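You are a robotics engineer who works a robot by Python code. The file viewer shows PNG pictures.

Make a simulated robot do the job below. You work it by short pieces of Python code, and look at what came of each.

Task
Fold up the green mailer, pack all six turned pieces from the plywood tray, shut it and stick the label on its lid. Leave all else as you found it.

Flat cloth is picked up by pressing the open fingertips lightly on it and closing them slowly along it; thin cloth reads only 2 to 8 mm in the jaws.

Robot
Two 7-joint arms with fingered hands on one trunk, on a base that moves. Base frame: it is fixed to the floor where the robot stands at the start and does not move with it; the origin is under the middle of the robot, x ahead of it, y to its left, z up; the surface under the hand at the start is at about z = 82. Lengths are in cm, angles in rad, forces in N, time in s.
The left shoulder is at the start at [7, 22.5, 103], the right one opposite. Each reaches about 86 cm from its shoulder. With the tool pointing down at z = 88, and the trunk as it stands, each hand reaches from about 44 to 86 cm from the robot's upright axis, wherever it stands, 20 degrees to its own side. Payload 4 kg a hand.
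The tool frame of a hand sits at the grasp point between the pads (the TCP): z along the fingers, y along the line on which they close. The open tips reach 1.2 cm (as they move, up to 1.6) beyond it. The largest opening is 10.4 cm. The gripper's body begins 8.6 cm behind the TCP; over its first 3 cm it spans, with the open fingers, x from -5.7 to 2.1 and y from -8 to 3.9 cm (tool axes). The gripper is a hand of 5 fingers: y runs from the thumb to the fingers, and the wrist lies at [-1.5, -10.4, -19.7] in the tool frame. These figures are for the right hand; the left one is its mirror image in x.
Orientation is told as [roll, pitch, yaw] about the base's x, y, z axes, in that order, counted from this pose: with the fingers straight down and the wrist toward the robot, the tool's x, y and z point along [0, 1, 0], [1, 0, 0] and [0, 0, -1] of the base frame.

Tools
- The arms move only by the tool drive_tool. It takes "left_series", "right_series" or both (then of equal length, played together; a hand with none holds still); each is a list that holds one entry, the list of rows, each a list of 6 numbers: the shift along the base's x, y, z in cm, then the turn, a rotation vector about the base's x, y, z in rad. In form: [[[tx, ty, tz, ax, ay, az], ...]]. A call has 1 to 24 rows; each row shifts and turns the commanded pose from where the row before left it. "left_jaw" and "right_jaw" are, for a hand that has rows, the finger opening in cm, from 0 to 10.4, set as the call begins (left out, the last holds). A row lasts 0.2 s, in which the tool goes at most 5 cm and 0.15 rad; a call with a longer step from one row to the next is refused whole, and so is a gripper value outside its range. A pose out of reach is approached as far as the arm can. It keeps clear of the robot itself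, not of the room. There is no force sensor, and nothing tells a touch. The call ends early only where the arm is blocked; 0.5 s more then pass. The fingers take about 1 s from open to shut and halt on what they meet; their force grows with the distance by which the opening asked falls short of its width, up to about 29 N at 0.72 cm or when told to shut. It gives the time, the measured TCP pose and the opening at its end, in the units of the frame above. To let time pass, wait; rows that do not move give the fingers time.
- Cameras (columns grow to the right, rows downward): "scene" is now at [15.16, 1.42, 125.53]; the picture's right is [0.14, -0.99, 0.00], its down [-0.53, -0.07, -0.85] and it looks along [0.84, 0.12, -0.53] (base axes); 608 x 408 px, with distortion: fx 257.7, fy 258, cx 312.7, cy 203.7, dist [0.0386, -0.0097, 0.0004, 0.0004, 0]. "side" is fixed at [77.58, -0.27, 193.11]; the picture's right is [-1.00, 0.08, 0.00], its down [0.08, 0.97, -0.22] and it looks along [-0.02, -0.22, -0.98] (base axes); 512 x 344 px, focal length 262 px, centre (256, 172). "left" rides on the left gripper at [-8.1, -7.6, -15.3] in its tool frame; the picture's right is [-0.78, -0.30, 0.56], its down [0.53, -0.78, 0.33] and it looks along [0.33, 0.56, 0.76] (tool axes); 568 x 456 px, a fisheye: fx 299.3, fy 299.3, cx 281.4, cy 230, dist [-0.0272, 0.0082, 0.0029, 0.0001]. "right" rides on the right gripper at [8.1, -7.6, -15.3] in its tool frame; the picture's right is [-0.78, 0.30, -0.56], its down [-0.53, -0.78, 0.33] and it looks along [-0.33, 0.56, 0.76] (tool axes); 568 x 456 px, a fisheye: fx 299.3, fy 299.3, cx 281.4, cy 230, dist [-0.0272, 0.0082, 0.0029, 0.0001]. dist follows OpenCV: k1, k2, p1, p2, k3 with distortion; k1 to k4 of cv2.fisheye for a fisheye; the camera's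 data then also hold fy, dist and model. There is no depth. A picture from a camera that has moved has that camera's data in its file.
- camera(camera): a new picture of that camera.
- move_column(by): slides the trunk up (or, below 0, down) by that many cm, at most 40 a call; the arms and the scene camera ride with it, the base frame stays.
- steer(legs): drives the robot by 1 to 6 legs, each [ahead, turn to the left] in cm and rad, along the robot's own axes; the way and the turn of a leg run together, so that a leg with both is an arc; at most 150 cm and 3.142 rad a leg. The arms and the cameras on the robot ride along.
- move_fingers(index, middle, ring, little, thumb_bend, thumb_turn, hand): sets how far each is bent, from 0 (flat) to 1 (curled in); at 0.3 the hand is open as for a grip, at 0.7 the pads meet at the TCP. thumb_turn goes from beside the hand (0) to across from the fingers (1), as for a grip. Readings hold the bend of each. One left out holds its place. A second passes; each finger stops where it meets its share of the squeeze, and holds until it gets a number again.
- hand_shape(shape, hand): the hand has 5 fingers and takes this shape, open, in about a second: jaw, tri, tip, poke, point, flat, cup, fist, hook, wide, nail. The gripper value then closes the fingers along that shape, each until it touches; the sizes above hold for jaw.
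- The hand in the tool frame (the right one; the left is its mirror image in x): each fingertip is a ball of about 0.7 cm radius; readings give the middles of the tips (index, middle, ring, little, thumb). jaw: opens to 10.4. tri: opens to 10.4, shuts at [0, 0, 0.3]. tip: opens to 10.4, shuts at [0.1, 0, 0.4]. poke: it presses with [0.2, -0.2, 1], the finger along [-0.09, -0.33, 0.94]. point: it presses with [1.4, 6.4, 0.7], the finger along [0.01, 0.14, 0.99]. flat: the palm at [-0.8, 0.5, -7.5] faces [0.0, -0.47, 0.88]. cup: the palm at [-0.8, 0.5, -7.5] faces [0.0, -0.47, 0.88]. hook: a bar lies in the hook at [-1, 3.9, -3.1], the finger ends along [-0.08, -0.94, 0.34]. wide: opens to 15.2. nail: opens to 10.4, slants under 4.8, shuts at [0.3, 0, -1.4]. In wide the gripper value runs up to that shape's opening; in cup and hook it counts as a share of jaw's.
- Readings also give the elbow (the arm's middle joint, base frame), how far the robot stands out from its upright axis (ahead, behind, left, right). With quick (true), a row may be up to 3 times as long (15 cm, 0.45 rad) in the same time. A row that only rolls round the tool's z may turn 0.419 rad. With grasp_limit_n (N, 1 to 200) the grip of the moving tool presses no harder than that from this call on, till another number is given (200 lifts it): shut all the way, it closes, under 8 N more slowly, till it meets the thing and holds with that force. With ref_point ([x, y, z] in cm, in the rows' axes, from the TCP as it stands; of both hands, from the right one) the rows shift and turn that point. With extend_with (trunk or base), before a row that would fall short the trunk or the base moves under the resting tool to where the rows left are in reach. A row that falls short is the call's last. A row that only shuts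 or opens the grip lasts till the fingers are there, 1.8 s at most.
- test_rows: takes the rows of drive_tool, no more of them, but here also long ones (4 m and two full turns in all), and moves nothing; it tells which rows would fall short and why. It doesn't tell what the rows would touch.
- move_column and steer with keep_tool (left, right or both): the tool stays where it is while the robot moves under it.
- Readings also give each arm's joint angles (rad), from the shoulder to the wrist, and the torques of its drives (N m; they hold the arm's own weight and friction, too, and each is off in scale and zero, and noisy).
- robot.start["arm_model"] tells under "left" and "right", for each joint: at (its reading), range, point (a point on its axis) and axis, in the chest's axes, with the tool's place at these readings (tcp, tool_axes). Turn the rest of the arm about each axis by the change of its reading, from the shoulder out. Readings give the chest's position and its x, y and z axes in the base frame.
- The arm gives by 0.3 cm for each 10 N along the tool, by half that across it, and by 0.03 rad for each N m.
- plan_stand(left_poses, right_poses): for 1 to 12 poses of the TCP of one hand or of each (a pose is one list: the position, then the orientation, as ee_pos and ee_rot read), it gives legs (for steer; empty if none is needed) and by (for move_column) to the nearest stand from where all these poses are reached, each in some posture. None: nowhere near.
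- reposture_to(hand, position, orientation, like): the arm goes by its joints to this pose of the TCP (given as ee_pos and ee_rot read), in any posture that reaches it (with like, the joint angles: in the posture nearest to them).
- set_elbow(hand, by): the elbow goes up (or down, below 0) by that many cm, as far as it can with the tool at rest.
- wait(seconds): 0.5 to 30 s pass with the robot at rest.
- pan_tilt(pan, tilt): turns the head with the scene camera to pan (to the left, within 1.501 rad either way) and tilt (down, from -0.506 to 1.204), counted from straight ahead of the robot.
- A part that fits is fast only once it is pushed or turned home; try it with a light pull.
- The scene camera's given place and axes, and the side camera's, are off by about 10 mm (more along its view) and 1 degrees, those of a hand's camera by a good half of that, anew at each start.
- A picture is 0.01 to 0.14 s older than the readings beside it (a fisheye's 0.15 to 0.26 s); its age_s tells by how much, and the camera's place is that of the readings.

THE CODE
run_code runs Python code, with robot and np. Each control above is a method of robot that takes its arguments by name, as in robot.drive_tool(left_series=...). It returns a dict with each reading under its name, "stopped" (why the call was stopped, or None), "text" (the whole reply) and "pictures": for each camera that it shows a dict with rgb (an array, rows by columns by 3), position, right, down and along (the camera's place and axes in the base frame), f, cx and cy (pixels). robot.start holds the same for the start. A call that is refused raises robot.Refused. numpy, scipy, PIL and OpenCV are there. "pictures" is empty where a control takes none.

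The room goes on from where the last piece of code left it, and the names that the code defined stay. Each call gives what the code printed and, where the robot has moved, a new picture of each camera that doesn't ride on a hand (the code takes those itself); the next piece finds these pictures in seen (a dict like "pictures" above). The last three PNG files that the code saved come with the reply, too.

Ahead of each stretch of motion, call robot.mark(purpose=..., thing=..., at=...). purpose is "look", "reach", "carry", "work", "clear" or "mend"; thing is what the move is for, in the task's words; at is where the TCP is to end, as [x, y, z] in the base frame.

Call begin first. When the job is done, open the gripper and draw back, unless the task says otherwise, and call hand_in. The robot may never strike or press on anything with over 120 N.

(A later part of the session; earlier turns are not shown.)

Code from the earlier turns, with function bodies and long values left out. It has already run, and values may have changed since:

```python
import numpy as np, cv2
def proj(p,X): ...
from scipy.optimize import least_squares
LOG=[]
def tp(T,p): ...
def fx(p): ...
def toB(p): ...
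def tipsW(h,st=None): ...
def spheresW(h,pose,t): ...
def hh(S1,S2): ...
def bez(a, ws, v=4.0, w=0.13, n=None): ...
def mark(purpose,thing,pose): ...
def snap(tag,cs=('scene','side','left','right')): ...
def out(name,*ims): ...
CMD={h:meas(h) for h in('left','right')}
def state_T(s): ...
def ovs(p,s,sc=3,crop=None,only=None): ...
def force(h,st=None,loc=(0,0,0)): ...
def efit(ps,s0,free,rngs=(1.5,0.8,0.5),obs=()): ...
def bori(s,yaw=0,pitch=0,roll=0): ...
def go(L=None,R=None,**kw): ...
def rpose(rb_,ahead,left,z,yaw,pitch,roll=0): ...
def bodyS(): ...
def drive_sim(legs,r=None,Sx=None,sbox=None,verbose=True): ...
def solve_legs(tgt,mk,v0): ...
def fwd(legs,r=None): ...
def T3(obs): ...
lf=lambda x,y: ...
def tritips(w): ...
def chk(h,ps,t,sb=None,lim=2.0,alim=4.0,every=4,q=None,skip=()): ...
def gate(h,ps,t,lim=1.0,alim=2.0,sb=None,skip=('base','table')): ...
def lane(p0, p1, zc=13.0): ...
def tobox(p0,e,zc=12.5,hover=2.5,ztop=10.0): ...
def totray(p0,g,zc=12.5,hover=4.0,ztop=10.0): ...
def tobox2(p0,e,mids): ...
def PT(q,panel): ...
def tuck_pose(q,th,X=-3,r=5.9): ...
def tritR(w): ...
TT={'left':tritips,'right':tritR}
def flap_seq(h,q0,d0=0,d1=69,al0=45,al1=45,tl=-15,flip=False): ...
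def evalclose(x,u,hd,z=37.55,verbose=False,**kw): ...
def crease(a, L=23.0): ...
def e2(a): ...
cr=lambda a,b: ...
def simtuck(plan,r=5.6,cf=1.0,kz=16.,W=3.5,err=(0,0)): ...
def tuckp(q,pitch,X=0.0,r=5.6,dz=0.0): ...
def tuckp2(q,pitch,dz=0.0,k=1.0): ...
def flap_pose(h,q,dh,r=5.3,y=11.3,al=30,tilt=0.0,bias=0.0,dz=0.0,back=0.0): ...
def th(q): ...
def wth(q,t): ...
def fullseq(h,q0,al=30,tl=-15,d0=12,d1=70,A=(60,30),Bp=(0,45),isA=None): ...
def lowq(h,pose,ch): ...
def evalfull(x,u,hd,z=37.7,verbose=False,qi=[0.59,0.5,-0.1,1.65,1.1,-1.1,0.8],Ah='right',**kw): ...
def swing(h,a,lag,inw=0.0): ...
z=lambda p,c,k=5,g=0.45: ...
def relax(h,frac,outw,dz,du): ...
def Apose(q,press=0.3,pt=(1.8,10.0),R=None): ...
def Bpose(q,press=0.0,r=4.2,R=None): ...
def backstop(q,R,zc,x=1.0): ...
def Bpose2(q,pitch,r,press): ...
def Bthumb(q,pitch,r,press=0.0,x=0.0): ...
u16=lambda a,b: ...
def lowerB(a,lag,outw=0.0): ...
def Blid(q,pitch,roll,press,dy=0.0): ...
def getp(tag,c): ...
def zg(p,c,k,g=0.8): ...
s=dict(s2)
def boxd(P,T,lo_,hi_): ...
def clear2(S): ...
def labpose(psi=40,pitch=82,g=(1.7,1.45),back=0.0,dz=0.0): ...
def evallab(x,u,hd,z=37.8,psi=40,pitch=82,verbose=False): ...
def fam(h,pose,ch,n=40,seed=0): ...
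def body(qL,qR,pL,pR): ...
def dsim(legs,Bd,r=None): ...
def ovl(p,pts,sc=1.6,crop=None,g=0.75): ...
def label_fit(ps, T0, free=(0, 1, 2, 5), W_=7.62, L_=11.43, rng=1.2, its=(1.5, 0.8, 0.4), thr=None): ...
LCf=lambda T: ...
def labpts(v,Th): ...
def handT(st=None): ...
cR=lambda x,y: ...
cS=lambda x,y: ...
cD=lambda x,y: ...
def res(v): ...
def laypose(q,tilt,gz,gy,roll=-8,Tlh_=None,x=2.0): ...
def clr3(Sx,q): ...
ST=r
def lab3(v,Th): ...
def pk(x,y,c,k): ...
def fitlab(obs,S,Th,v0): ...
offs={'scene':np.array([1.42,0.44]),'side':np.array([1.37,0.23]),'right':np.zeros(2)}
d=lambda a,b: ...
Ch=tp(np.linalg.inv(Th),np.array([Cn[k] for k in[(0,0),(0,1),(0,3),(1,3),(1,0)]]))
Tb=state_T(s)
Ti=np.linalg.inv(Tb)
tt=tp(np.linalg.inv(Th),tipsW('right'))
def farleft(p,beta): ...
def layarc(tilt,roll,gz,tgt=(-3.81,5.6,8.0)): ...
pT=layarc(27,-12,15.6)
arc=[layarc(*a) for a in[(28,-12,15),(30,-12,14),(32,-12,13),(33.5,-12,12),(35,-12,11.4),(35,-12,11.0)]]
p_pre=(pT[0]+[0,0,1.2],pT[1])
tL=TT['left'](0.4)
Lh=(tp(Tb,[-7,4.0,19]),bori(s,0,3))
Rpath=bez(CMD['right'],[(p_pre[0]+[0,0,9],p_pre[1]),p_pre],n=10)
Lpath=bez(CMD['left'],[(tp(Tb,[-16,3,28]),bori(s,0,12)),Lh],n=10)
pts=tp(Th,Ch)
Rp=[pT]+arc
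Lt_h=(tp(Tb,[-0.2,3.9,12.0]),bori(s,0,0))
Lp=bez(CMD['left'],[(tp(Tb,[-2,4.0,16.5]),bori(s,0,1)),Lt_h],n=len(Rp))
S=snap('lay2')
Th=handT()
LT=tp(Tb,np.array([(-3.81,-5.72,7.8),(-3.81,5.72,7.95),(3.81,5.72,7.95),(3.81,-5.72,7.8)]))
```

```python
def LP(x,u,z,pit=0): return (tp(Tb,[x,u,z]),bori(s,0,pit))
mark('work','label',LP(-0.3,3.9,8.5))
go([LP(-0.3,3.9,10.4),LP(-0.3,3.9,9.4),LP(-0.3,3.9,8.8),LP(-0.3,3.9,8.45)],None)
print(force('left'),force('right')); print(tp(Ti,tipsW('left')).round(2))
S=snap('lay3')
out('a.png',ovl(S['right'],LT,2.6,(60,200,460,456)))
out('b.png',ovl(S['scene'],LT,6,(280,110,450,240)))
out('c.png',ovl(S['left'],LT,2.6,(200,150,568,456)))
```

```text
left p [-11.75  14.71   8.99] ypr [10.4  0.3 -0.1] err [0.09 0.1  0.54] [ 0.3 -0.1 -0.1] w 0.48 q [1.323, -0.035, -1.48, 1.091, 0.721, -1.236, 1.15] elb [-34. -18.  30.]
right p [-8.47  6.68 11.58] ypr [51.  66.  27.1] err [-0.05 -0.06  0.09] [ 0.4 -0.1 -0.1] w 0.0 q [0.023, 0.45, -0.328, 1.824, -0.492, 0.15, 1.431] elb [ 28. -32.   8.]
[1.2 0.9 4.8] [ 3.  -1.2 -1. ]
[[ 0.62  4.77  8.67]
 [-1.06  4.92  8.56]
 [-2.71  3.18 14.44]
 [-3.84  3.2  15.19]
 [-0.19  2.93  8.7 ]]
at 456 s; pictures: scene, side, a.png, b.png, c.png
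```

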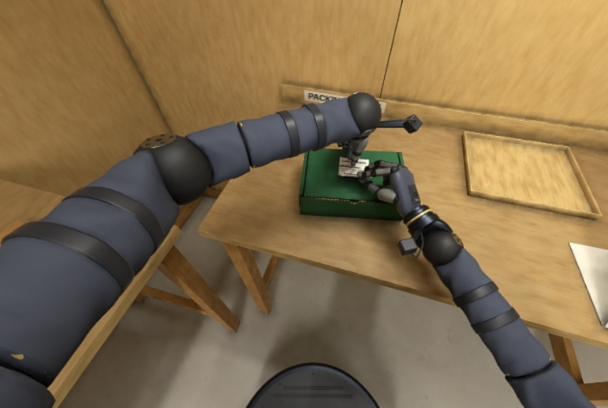

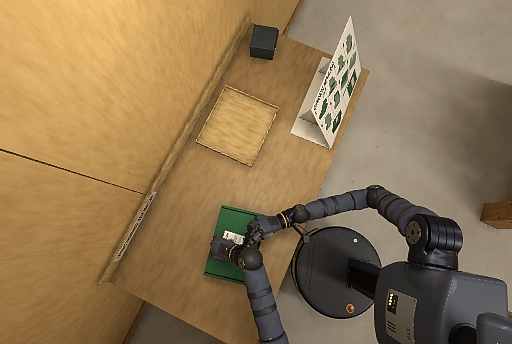

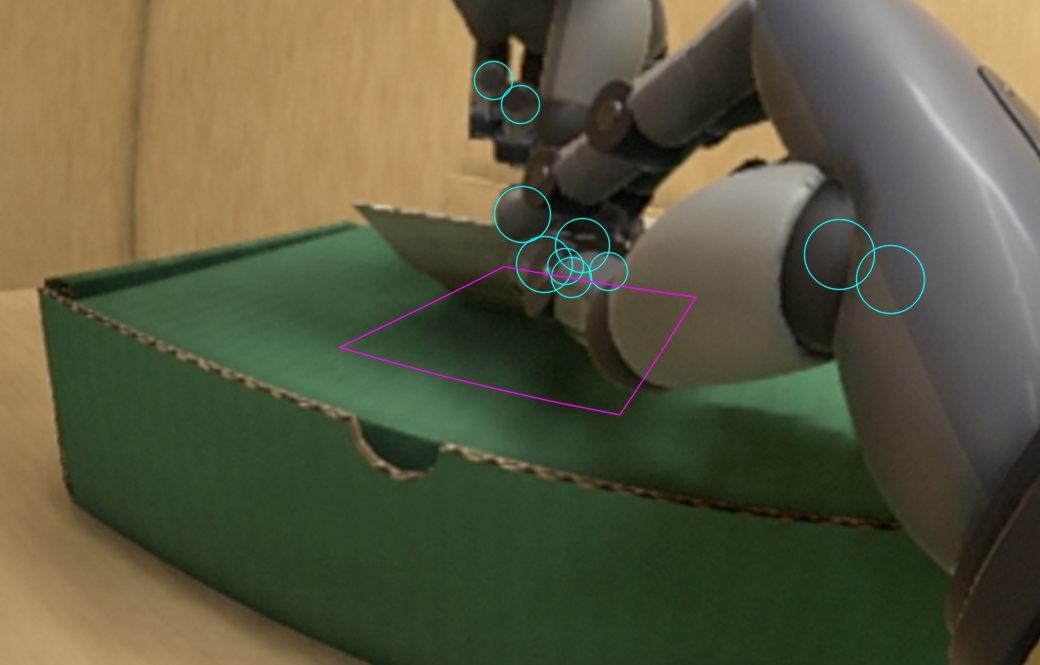

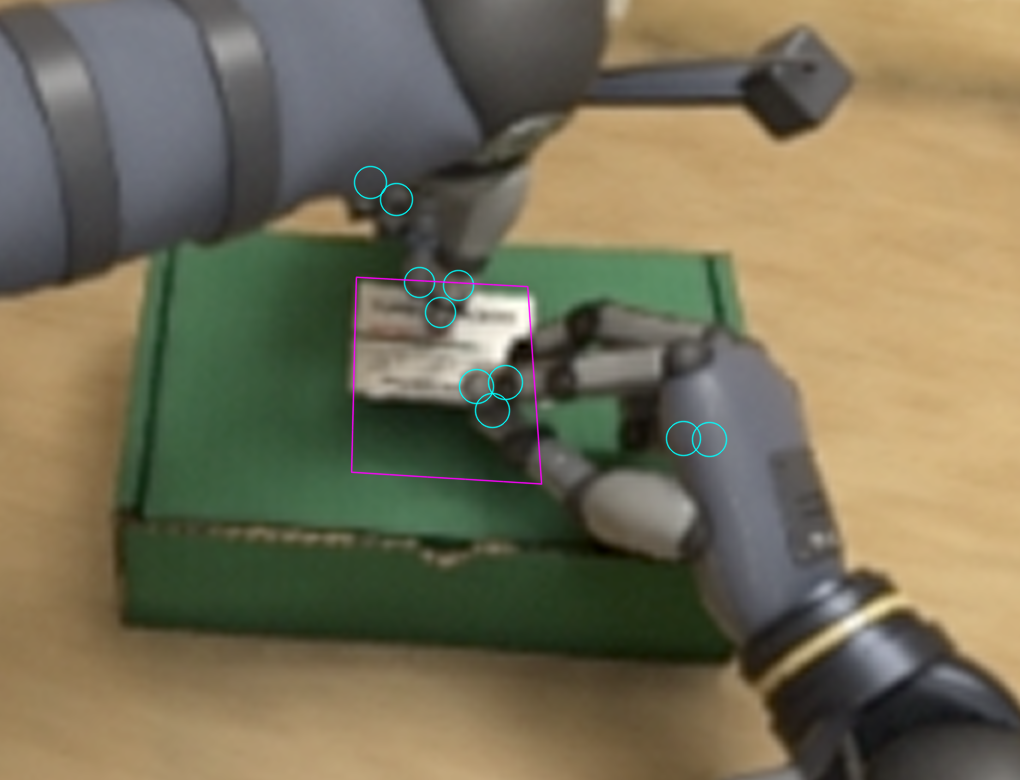

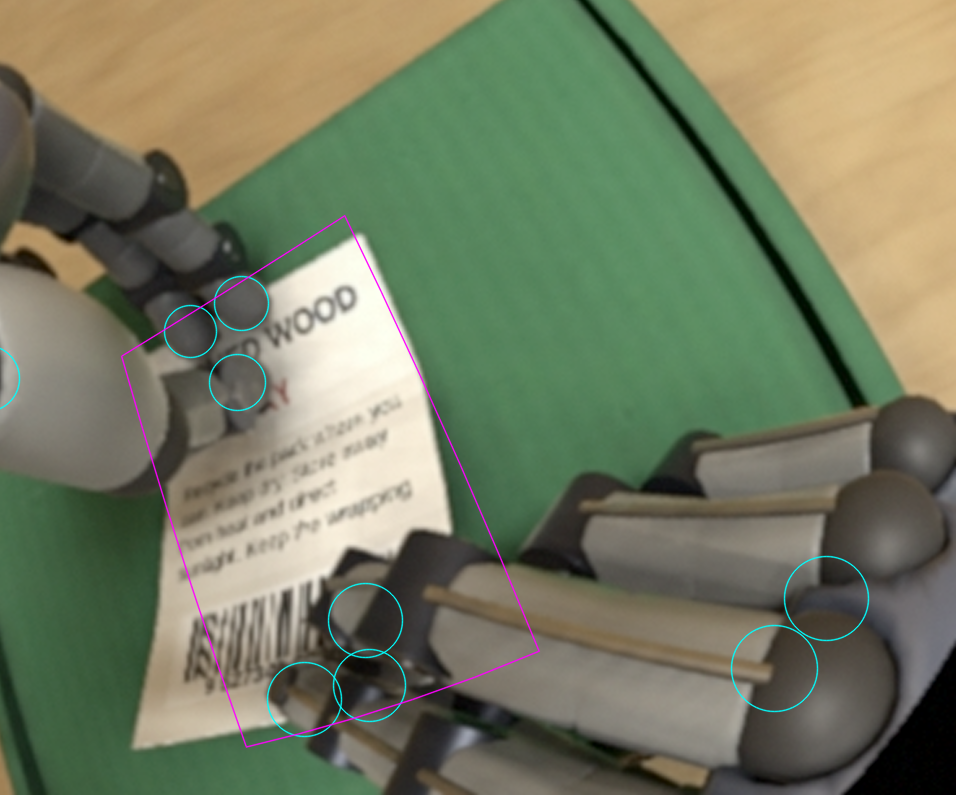

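```python
p=CMD['right']; Rb=Tb[:3,:3]
off=lambda d:(p[0]+Rb@np.array(d,float),p[1])
Rp=[off(d) for d in[(0.05,-0.1,0.1),(0.3,-0.6,0.35),(0.9,-1.7,0.6),(2,-3.4,1.0),(3.6,-5.4,1.7),(5.4,-7.2,2.8),(7,-8.5,4)]]
t2=TT['right'](2.0)
for q in Rp: print({k:(round(float(v[0]),1),v[1]) for k,v in clr3(spheresW('right',q,t2),s).items() if v[0]<4})
chk('right',Rp,t2)
mark('clear','label',Rp[-1])
go(None,Rp,rj=2.0)
print(force('left'),force('right')); print(tp(Ti,tipsW('left')).round(2))
S=snap('lay4')
out('a.png',zg(S['right'],(60,200,400,420),3.2))
out('b.png',ovl(S['scene'],LT,6,(280,110,450,240)))
out('c.png',ovl(S['left'],LT,2.6,(200,150,568,456)))
```

```text
{'f': (1.0, 14), 'l': (1.6, 14), 'oR': (2.8, 20), 'sR': (2.6, 20)}
{'f': (1.4, 14), 'l': (1.9, 14), 'oR': (3.2, 20), 'sR': (3.1, 20)}
{'f': (1.5, 14), 'l': (2.2, 14), 'oR': (3.8, 20), 'sR': (3.8, 20)}
{'f': (2.3, 14), 'l': (2.9, 4)}
{'f': (3.4, 4)}
{}
{}
  0 [-8.4  6.7 11.6] [ 0.02  0.46 -0.33  1.83 -0.49  0.15  1.44] e 0.0 elb [ 28. -32.   8.] mg 0.69 {'f': (1.0, 14), 'l': (1.6, 14), 't': (1.9, 14)} 
  1 [-8.   6.2 11.8] [ 0.01  0.47 -0.32  1.85 -0.48  0.14  1.44] e 0.0 elb [ 28. -32.   8.] mg 0.67 {'f': (1.4, 14), 'l': (1.9, 14)} 
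  2 [-7.2  5.2 12.1] [-0.03  0.48 -0.3   1.89 -0.48  0.14  1.44] e 0.0 elb [ 29. -33.   8.] mg 0.63 {'f': (1.5, 14)} 
  4 [-3.9  2.1 13.2] [-0.18  0.55 -0.21  2.02 -0.46  0.15  1.46] e 0.0 elb [ 32. -37.  10.] mg 0.5  
  6 [ 0.  -0.3 15.5] [-0.33  0.63 -0.08  2.14 -0.41  0.17  1.49] e 0.0 elb [ 35. -39.  12.] mg 0.38  
left p [-11.73  14.72   9.03] ypr [10.4  0.3 -0.2] err [0.11 0.11 0.58] [ 0.4 -0.1 -0.1] w 0.37 q [1.323, -0.035, -1.48, 1.093, 0.719, -1.234, 1.154] elb [-34. -18.  30.]
right p [-0.18 -0.26 15.5 ] ypr [50.9 65.9 27.2] err [-0.2   0.08  0.01] [ 0.4 -0.1 -0.1] w 2.36 q [-0.321, 0.634, -0.084, 2.138, -0.394, 0.166, 1.468] elb [ 35. -39.  12.]
[1.1 1.4 6.1] [ 2.2 -1.1 -0.3]
[[ 0.73  4.8   8.61]
 [-1.04  4.93  8.6 ]
 [-2.7   3.19 14.48]
 [-3.83  3.2  15.22]
 [-0.13  3.06  8.72]]
at 459 s; pictures: scene, side, a.png, b.png, c.png
```

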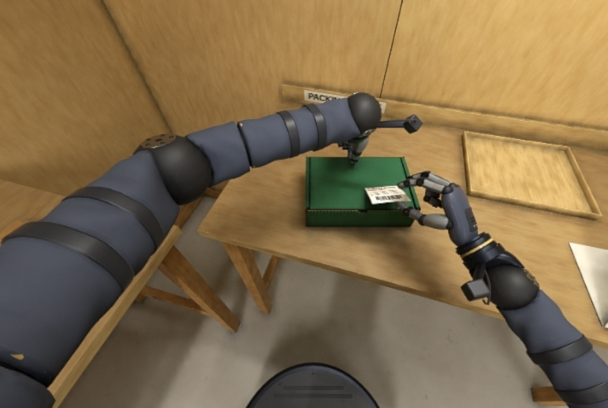

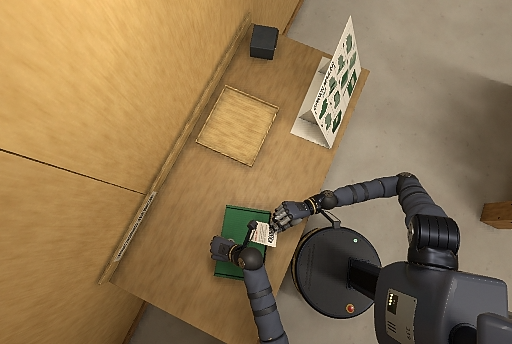

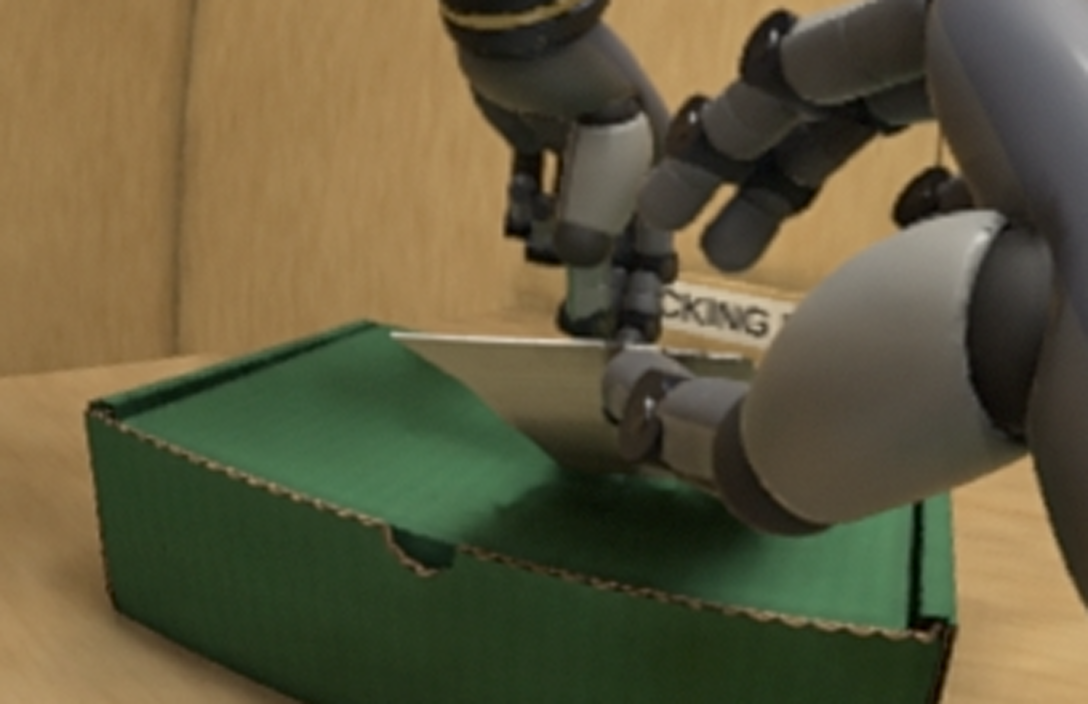

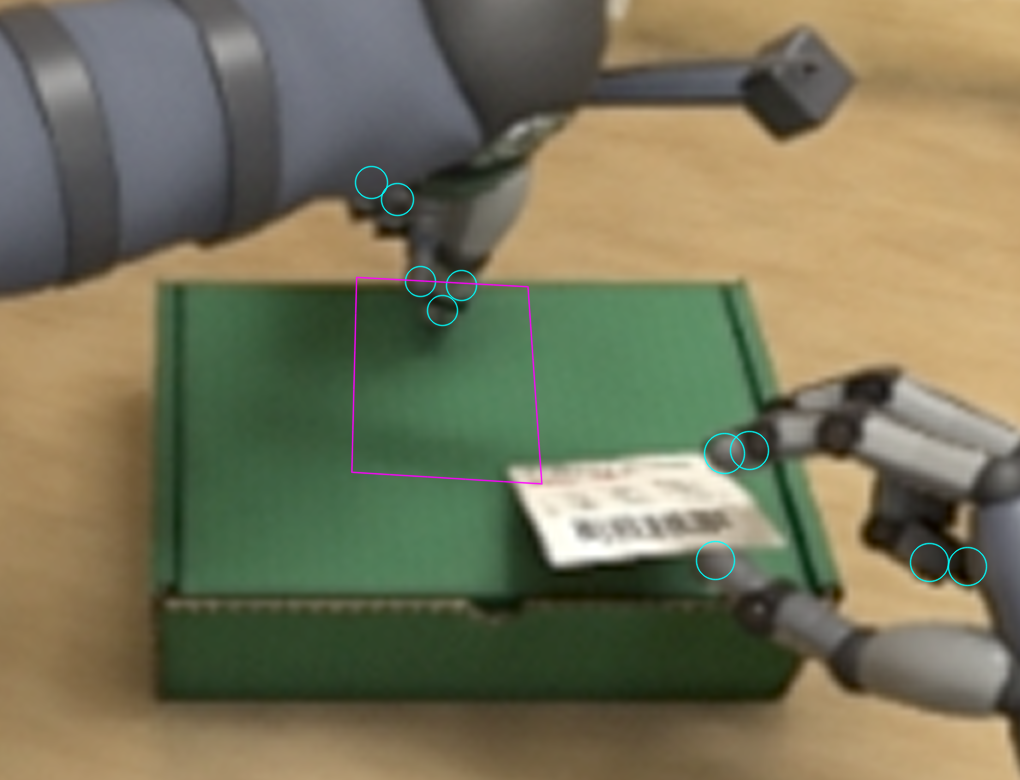

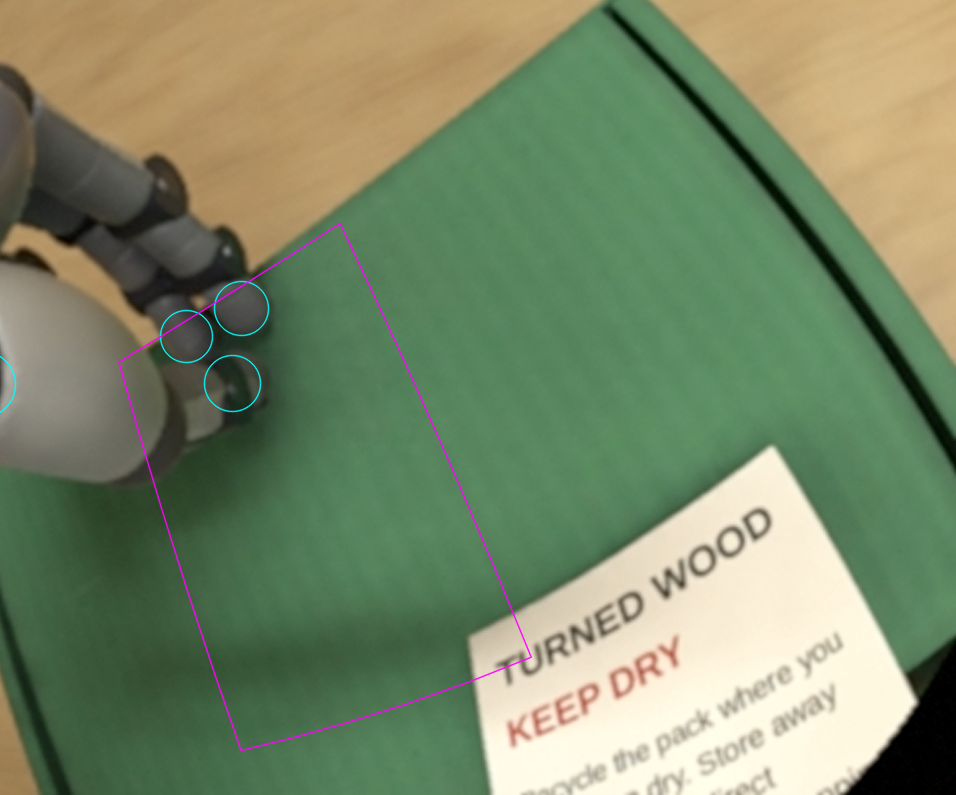

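```python
S2=snap('lay5')
out('a.png',zg(S2['right'],(170,250,350,380),6,0.7))
out('b.png',zg(S2['scene'],(355,165,455,235),11,0.8))
out('c.png',zg(S2['side'],(235,195,315,260),12,0.9),cv2.resize(S2['left']['rgb'][256:456,330:568],(928,780)))
print({k:v for k,v in ST.items() if k.startswith('right') and 'torq' not in k})
```

```text
{'right_ee_pos': [69.89, 0.35, 97.72], 'right_ee_rot': [0.899, -0.948, -0.397], 'right_width': 2.36, 'right_shape': 'tri', 'right_bend': [0.62, 0.62, 0.95, 0.96, 0.6, 1.0], 'right_fingertips': [[0.85, 1.72, 0.38], [-0.89, 1.67, 0.41], [-2.5, -0.76, -5.47], [-3.62, -0.81, -6.26], [-0.06, -2.08, 0.38]], 'right_joint angles': [-0.321, 0.634, -0.084, 2.138, -0.394, 0.166, 1.468], 'right_elbow': [18.98, -12.65, 94.12], "right joints allow a turn about the tool's z of": [2.793, -4.538]}
at 459 s; pictures: a.png, b.png, c.png
```

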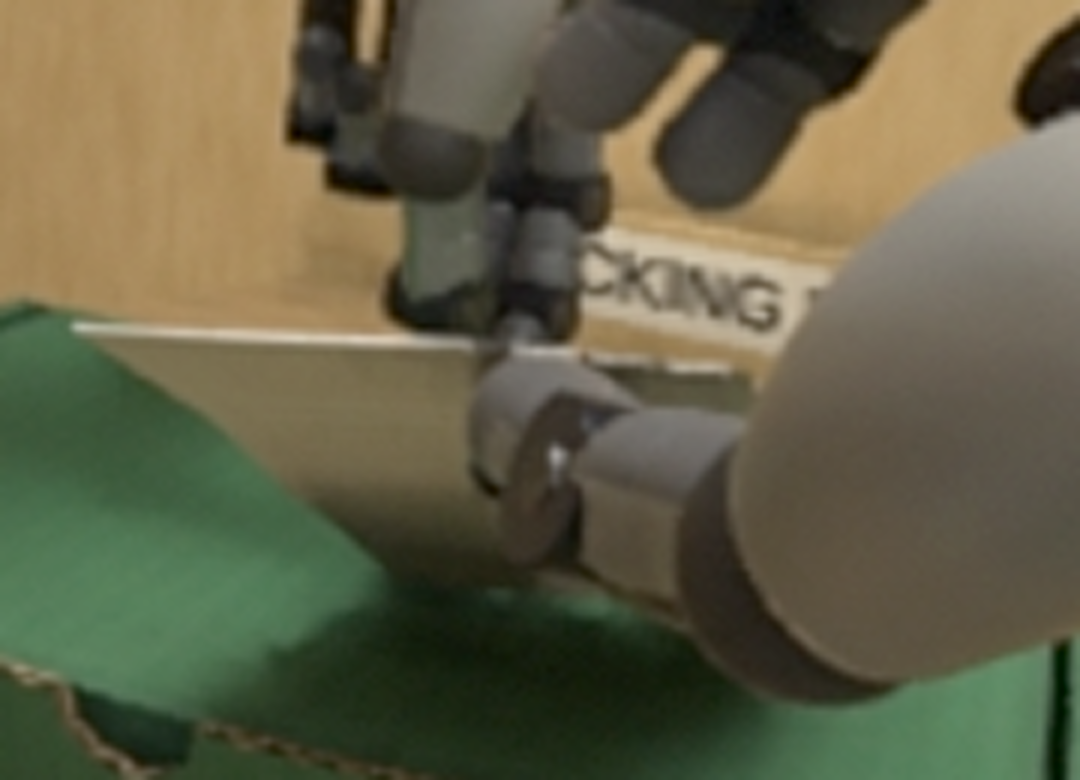

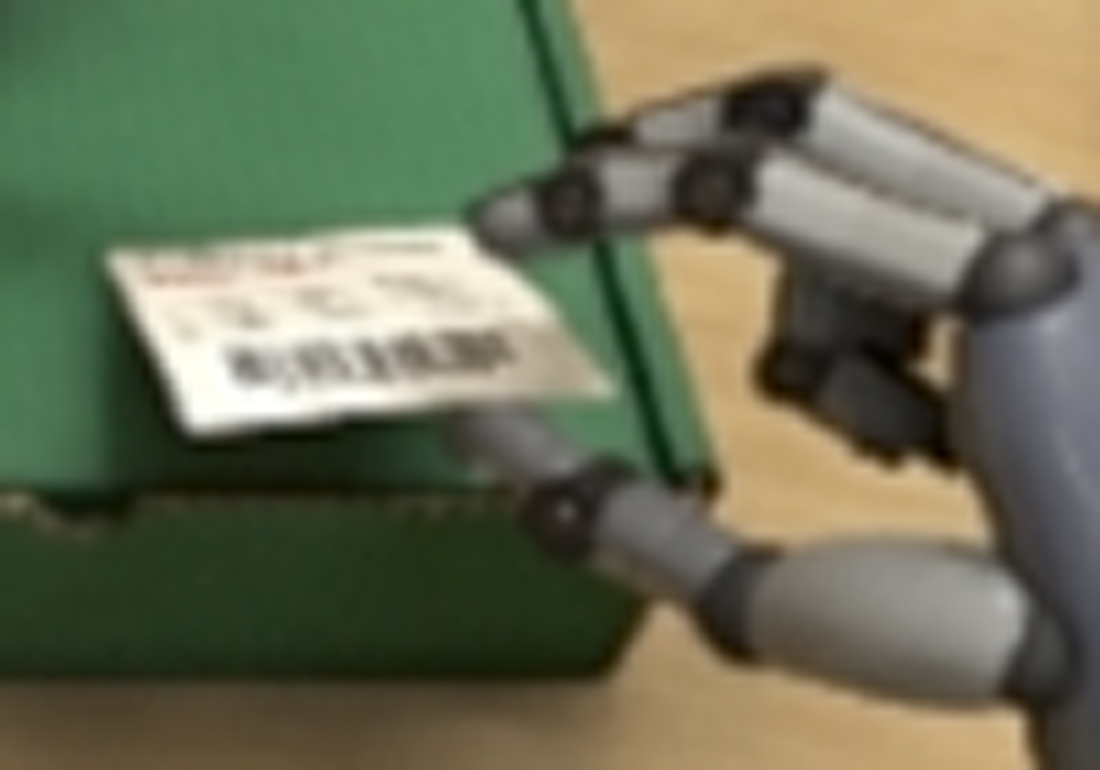

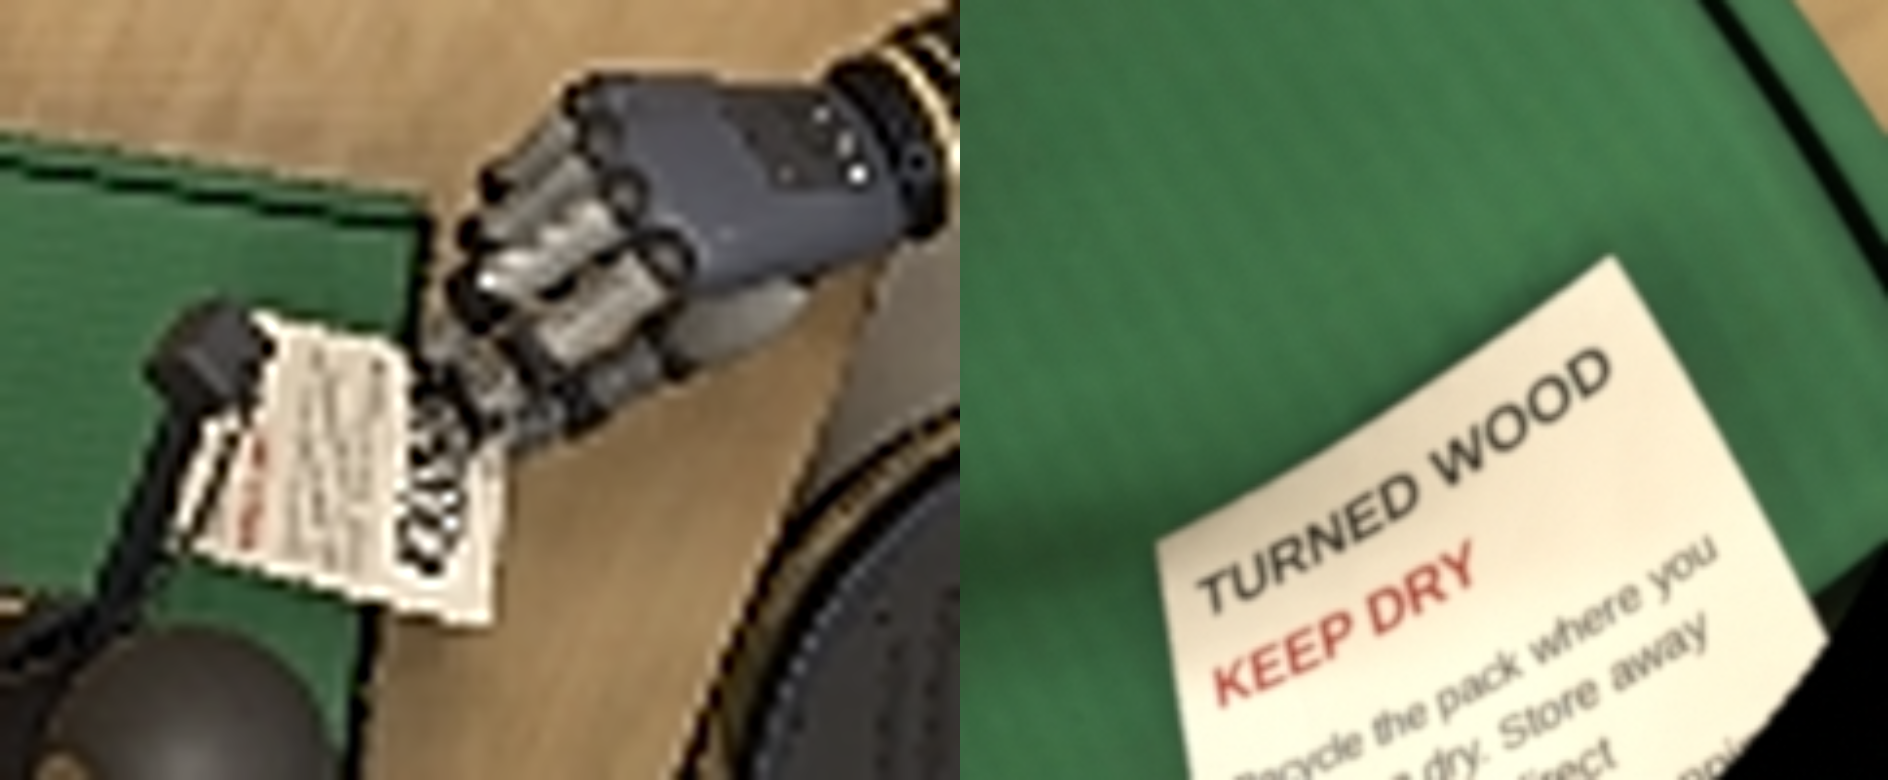

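```python
s_old=dict(s)
s1=dict(s); s1['x']+=1.3; s1['u']-=3.0; s1['yaw']+=3
try:
    s2=efit([S2['scene'],S2['left'],S2['right'],S2['side']],s1,['x','u','yaw'])
except Exception as e:
    print('efit',repr(e)); s2=s1
if isinstance(s2,tuple): s2=s2[0]
print({k:round(float(s2[k]),2) for k in('x','u','yaw')})
out('a.png',ovs(S2['scene'],s2,sc=6,crop=(280,130,450,240),only=('l','sL','sR','f')))
out('b.png',ovs(S2['right'],s2,sc=3,crop=(60,260,400,440),only=('l','sL','sR','f')))
out('c.png',ovs(S2['left'],s2,sc=2.2,crop=(150,100,568,456),only=('l','sL','sR','f')))
```

```text
efit n [220, 50, 87, 130] rms 2.02 {'x': (-9.29, 0.0), 'u': (8.18, 0.0), 'yaw': (15.61, 0.1)}
{'x': -9.29, 'u': 8.18, 'yaw': 15.61}
at 459 s; pictures: a.png, b.png, c.png
```

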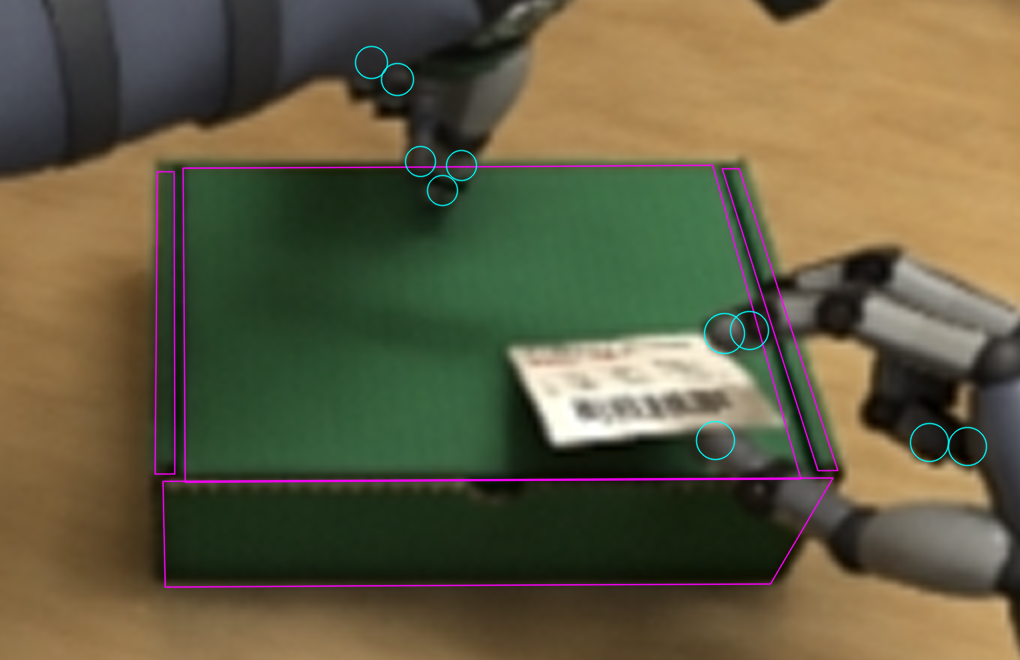

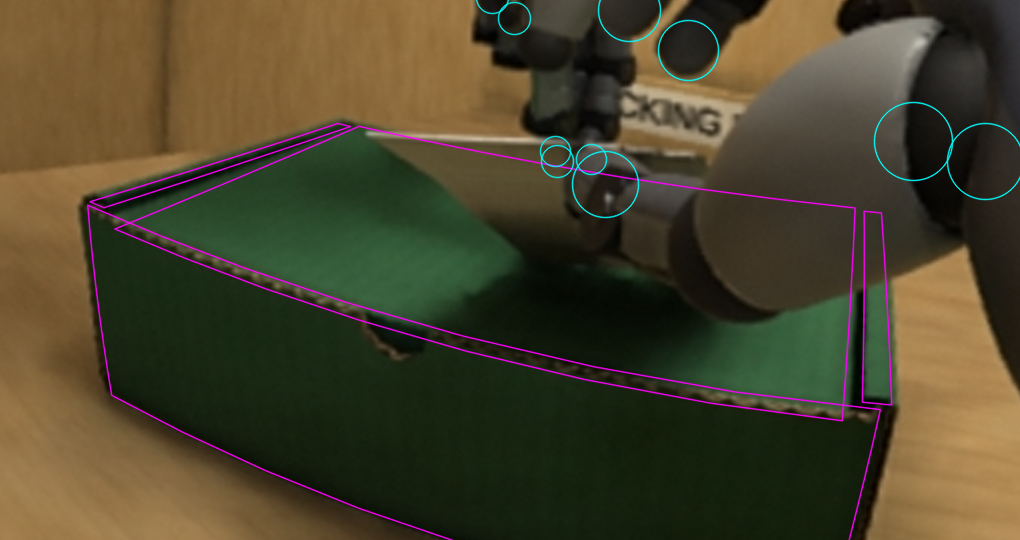

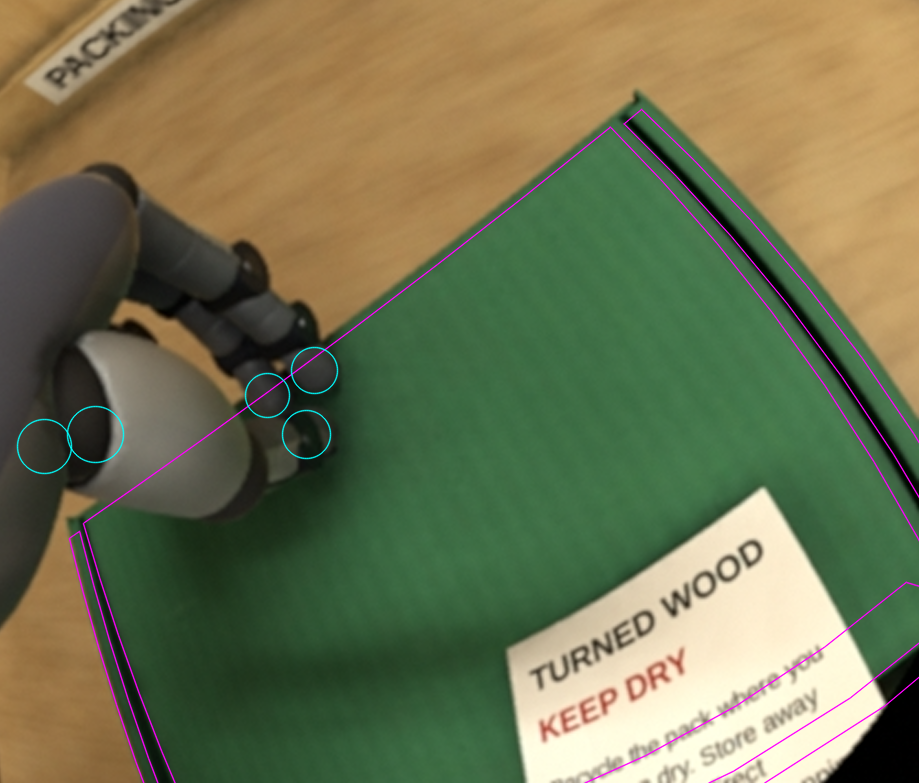

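```python
s=s2; Tb=state_T(s); Ti=np.linalg.inv(Tb); Th=handT()
pl=lambda x,y:pk(x,y,(150,100),2.2)
pr=lambda x,y:pk(x,y,(170,250),6)
pc_=lambda x,y:pk(x,y,(355,165),11)
ps_=lambda x,y:pk(x,y,(235,195),12)
O={'NL':[('right',pr(72,327)),('scene',pc_(187,436)),('side',ps_(492,627))],
   'NR':[('right',pr(755,374)),('scene',pc_(618,396))],
   'FL':[('left',pl(507,650)),('scene',pc_(104,250)),('side',ps_(165,548)),('right',pr(385,572))],
   'FR':[('left',pl(765,487)),('scene',pc_(475,225))]}
offs['left']=np.zeros(2)
def tri_(oo,S_):
    so=least_squares(lambda X:np.concatenate([(proj(fx(S_[c]),toB(X))+offs[c]-uv)*(0.5 if c in('left','right') else 1) for c,uv in oo]),tp(Tb,[6,-6,10])); return so.x,so.fun
C2={}
for k,oo in O.items():
    X,f=tri_(oo,S2); C2[k]=X; print(k,'box',tp(Ti,X).round(2),'hand',tp(np.linalg.inv(Th),X).round(2),f.round(1))
print('before, hand',Ch.round(2))
print('tips R',tp(Ti,tipsW('right')).round(2)); print('tips L',tp(Ti,tipsW('left')).round(2))
for a,b in[('NL','NR'),('FL','FR'),('NL','FL'),('NR','FR')]: print(a,b,np.linalg.norm(C2[a]-C2[b]).round(2))
```

```text
NL box [  0.37 -11.51  13.68] hand [ 4.1  -2.65  4.24] [-0.1  0.4  0.4 -0.7  0.4  0.7]
NR box [  8.06 -11.37  14.5 ] hand [-1.17 -1.11 -1.21] [-0.3  0.2  0.4 -0.3]
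FL box [ 1.23 -1.95  7.48] hand [-4.27 -2.12 11.99] [-1.5 -0.   1.1  0.7  1.6  0.1  1.3  0.6]
FR box [ 8.92 -2.05  8.62] hand [-9.29 -0.45  6.28] [-0.1  0.   0.1  0. ]
before, hand [[ 3.72 -1.61  4.4 ]
 [ 0.73 -1.63  6.46]
 [-5.56 -3.51 10.56]
 [-9.9  -1.48  4.6 ]
 [-0.59 -0.07 -1.51]]
tips R [[  5.81  -9.78  17.15]
 [  7.04  -8.89  16.3 ]
 [ 11.96 -13.21  15.73]
 [ 13.3  -13.16  15.46]
 [  6.07 -11.49  13.65]]
tips L [[ 0.38  7.69  8.61]
 [-1.37  7.97  8.6 ]
 [-3.18  6.38 14.48]
 [-4.3   6.5  15.22]
 [-0.63  6.03  8.72]]
NL NR 7.74
FL FR 7.78
NL FL 11.43
NR FR 11.06
at 459 s; pictures: none, as the robot has not moved
```

```python
def onz(c,uv,z,S_):
    so=least_squares(lambda X:proj(fx(S_[c]),toB(tp(Tb,[X[0],X[1],z])))+offs[c]-uv,[5,-2]); return np.r_[so.x,z]
for z in (7.9,8.3,8.7):
    print(z,[ (k,c,onz(c,uv,z,S2).round(2).tolist()) for k in('FL','FR') for c,uv in O[k] if c!='right'])
F=[onz('left',O[k][0][1],7.9,S2) for k in('FL','FR')]
pts=np.array([C2['NL'],tp(Tb,F[0]),tp(Tb,F[1]),C2['NR']])
out('a.png',ovl(S2['right'],pts,7,(170,280,330,380),0.5))
out('b.png',zg(S2['right'],(170,280,330,380),7,0.5))
out('c.png',zg(S2['left'],(340,290,568,456),5,1.0))
```

```text
7.9 [('FL', 'left', [1.53, -2.03, 7.9]), ('FL', 'scene', [0.89, -2.08, 7.9]), ('FL', 'side', [1.19, -1.37, 7.9]), ('FR', 'left', [9.02, -2.07, 7.9]), ('FR', 'scene', [9.21, -1.41, 7.9])]
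8.3 [('FL', 'left', [1.66, -2.02, 8.3]), ('FL', 'scene', [0.78, -2.43, 8.3]), ('FL', 'side', [1.21, -1.38, 8.3]), ('FR', 'left', [8.97, -2.06, 8.3]), ('FR', 'scene', [9.03, -1.76, 8.3])]
8.7 [('FL', 'left', [1.79, -2.01, 8.7]), ('FL', 'scene', [0.67, -2.78, 8.7]), ('FL', 'side', [1.23, -1.39, 8.7]), ('FR', 'left', [8.92, -2.05, 8.7]), ('FR', 'scene', [8.85, -2.12, 8.7])]
at 459 s; pictures: a.png, b.png, c.png
```

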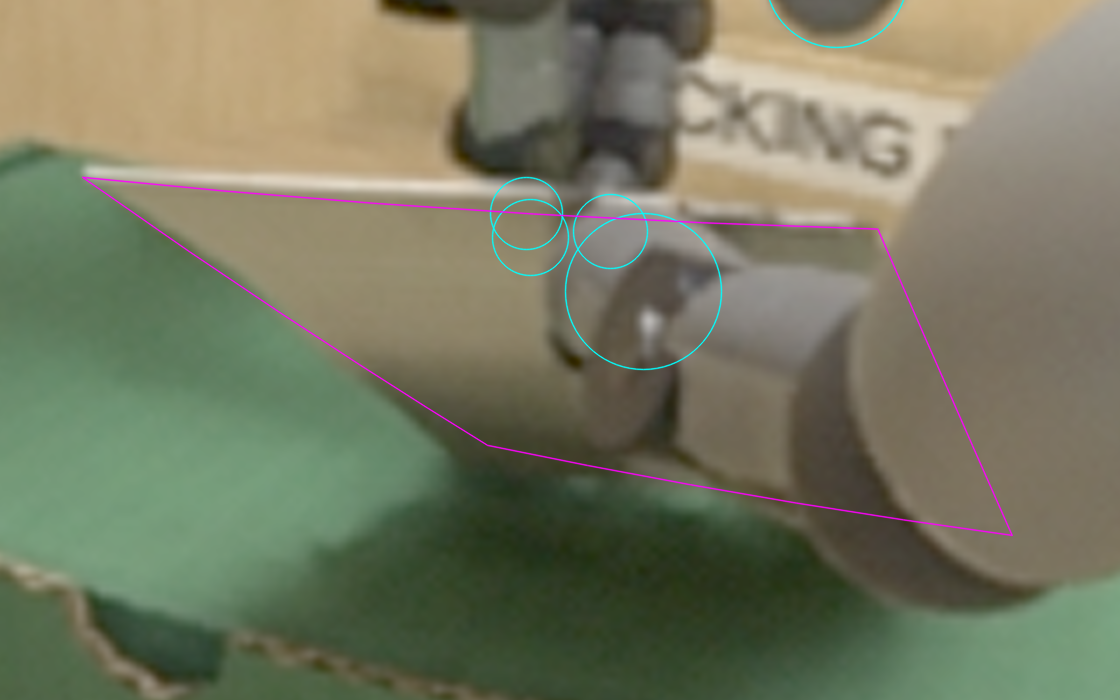

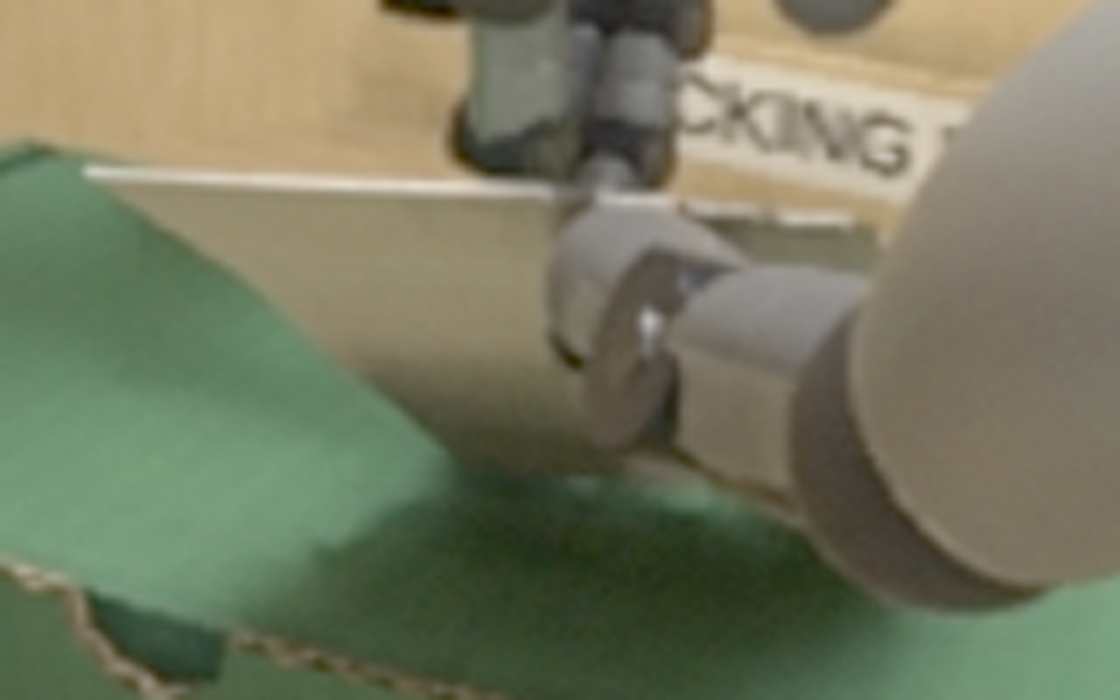

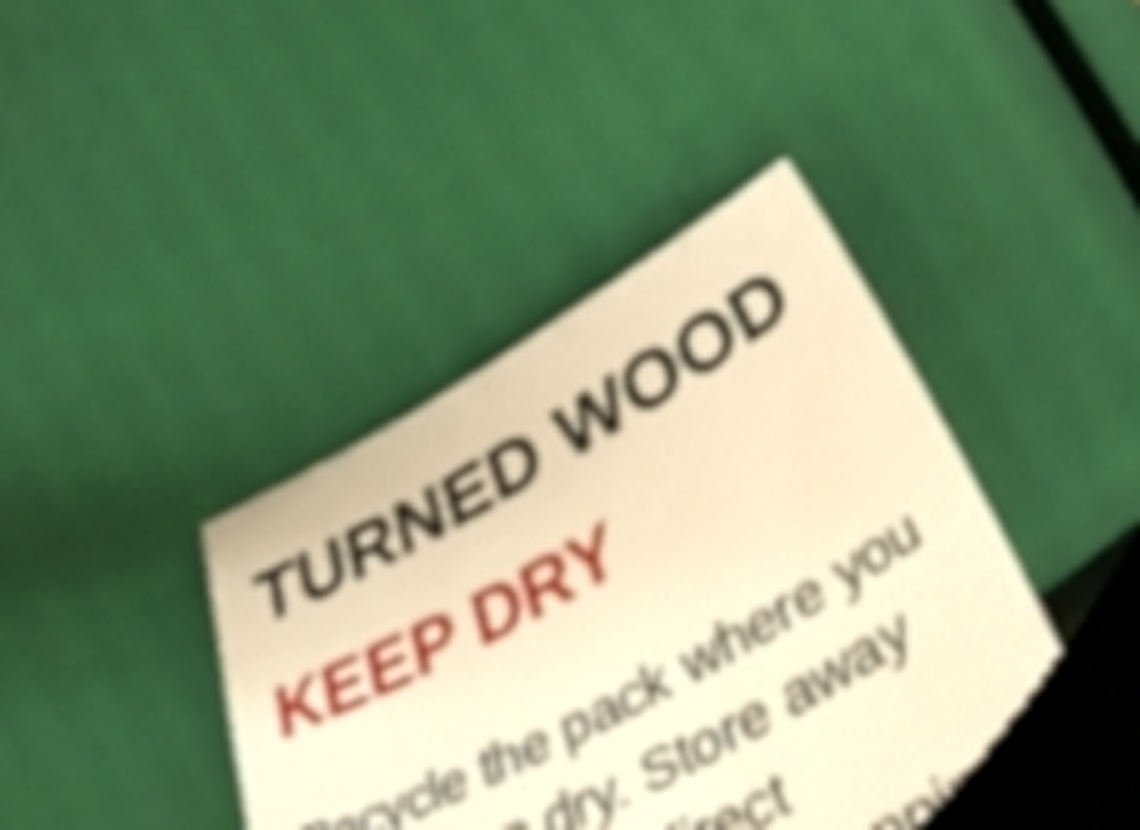

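```python
print(len(LOG),type(LOG[-1]))
e=LOG[-1]
print(e if not isinstance(e,dict) else {k:v for k,v in e.items() if k not in('text','pictures')})
```

```text
542 <class 'dict'>
{'position': array([ 51.07,   0.61, 100.8 ]), 'right': array([-0.001, -0.996,  0.088]), 'down': array([ 0.022, -0.088, -0.996]), 'along': array([1.   , 0.001, 0.022]), 'f': 299.3, 'cx': 281.4, 'cy': 230.0, 'fy': 299.3, 'dist': array([-0.027,  0.008,  0.003,  0.   ]), 'model': 'fisheye', 'age_s': 0.192, 'rgb': array([[[0, 0, 0],
        [0, 0, 0],
        [1, 0, 0],
        ...,
        [0, 0, 0],
        [0, 0, 0],
        [1, 0, 1]],

       [[1, 0, 0],
        [1, 0, 0],
        [1, 0, 0],
        ...,
        [0, 0, 0],
        [0, 0, 0],
        [0, 0, 0]],

       [[0, 0, 0],
        [0, 0, 0],
        [1, 1, 1],
        ...,
        [0, 0, 0],
        [0, 0, 0],
        [0, 0, 0]],

       ...,

       [[0, 1, 0],
        [0, 0, 0],
        [0, 0, 0],
        ...,
        [1, 1, 1],
        [0, 1, 0],
        [0, 1, 1]],

       [[0, 0, 0],
        [0, 0, 0],
        [0, 0, 1],
        ...,
        [0, 0, 0],
        [0, 0, 0],
        [1, 1, 1]],

       [[0, 0, 0],
        [0, 0, 1],
        [0, 0, 0],
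        ...,
        [1, 0, 0],
        [0, 0, 0],
        [0, 0, 1]]], shape=(456, 568, 3), dtype=uint8), 'name': 'right', 'tag': 'lay5', 'st': {'stopped': None, 'clock': 459.0, 'left_ee_pos': [88.54, 3.49, 91.25], 'left_ee_rot': [-0.003, -0.006, -0.308], 'left_width': 0.37, 'left_shape': 'tri', 'left_bend': [0.69, 0.69, 0.95, 0.96, 0.69, 1.0], 'left_fingertips': [[-0.9, 0.81, 0.43], [0.87, 0.93, 0.43], [2.51, -0.78, -5.46], [3.64, -0.76, -6.21], [-0.04, -0.93, 0.3]], 'left_joint angles': [1.323, -0.035, -1.48, 1.093, 0.719, -1.234, 1.154], 'left_joint torques': [13.93, -0.76, 4.12, 0.8, -0.05, -0.15, -0.06], 'left_elbow': [70.52, 38.18, 112.02], 'right_ee_pos': [69.89, 0.35, 97.72], 'right_ee_rot': [0.899, -0.948, -0.397], 'right_width': 2.36, 'right_shape': 'tri', 'right_bend': [0.62, 0.62, 0.95, 0.96, 0.6, 1.0], 'right_fingertips': [[0.85, 1.72, 0.38], [-0.89, 1.67, 0.41], [-2.5, -0.76, -5.47], [-3.62, -0.81, -6.26], [-0.06, -2.08, 0.38]], 'right_joint angles': [-0.321, 0.634, -0.084, 2.138, -0.394, 0.166, 1.468], 'right_joint torques': [4.74, 3.87, 3.68, 6.22, 0.05, 0.74, 0.05], 'right_elbow': [18.98, -12.65, 94.12], "right joints allow a turn about the tool's z of": [2.793, -4.538], 'trunk travel left (down, up)': [-69.6, 24.4], 'robot x, y, heading': [28.47, 28.07, -0.229], 'stands out': [69.7, 27.0, 30.8, 49.6], 'chest position': [27.92, 28.19, 120.14], 'chest axes': [[0.9734, -0.2292, 0.0006], [0.2292, 0.9734, 0.0001], [-0.0006, 0.0001, 1.0]], 'head pan, tilt': [-0.002, 0.899]}}
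at 459 s; pictures: none, as the robot has not moved
```

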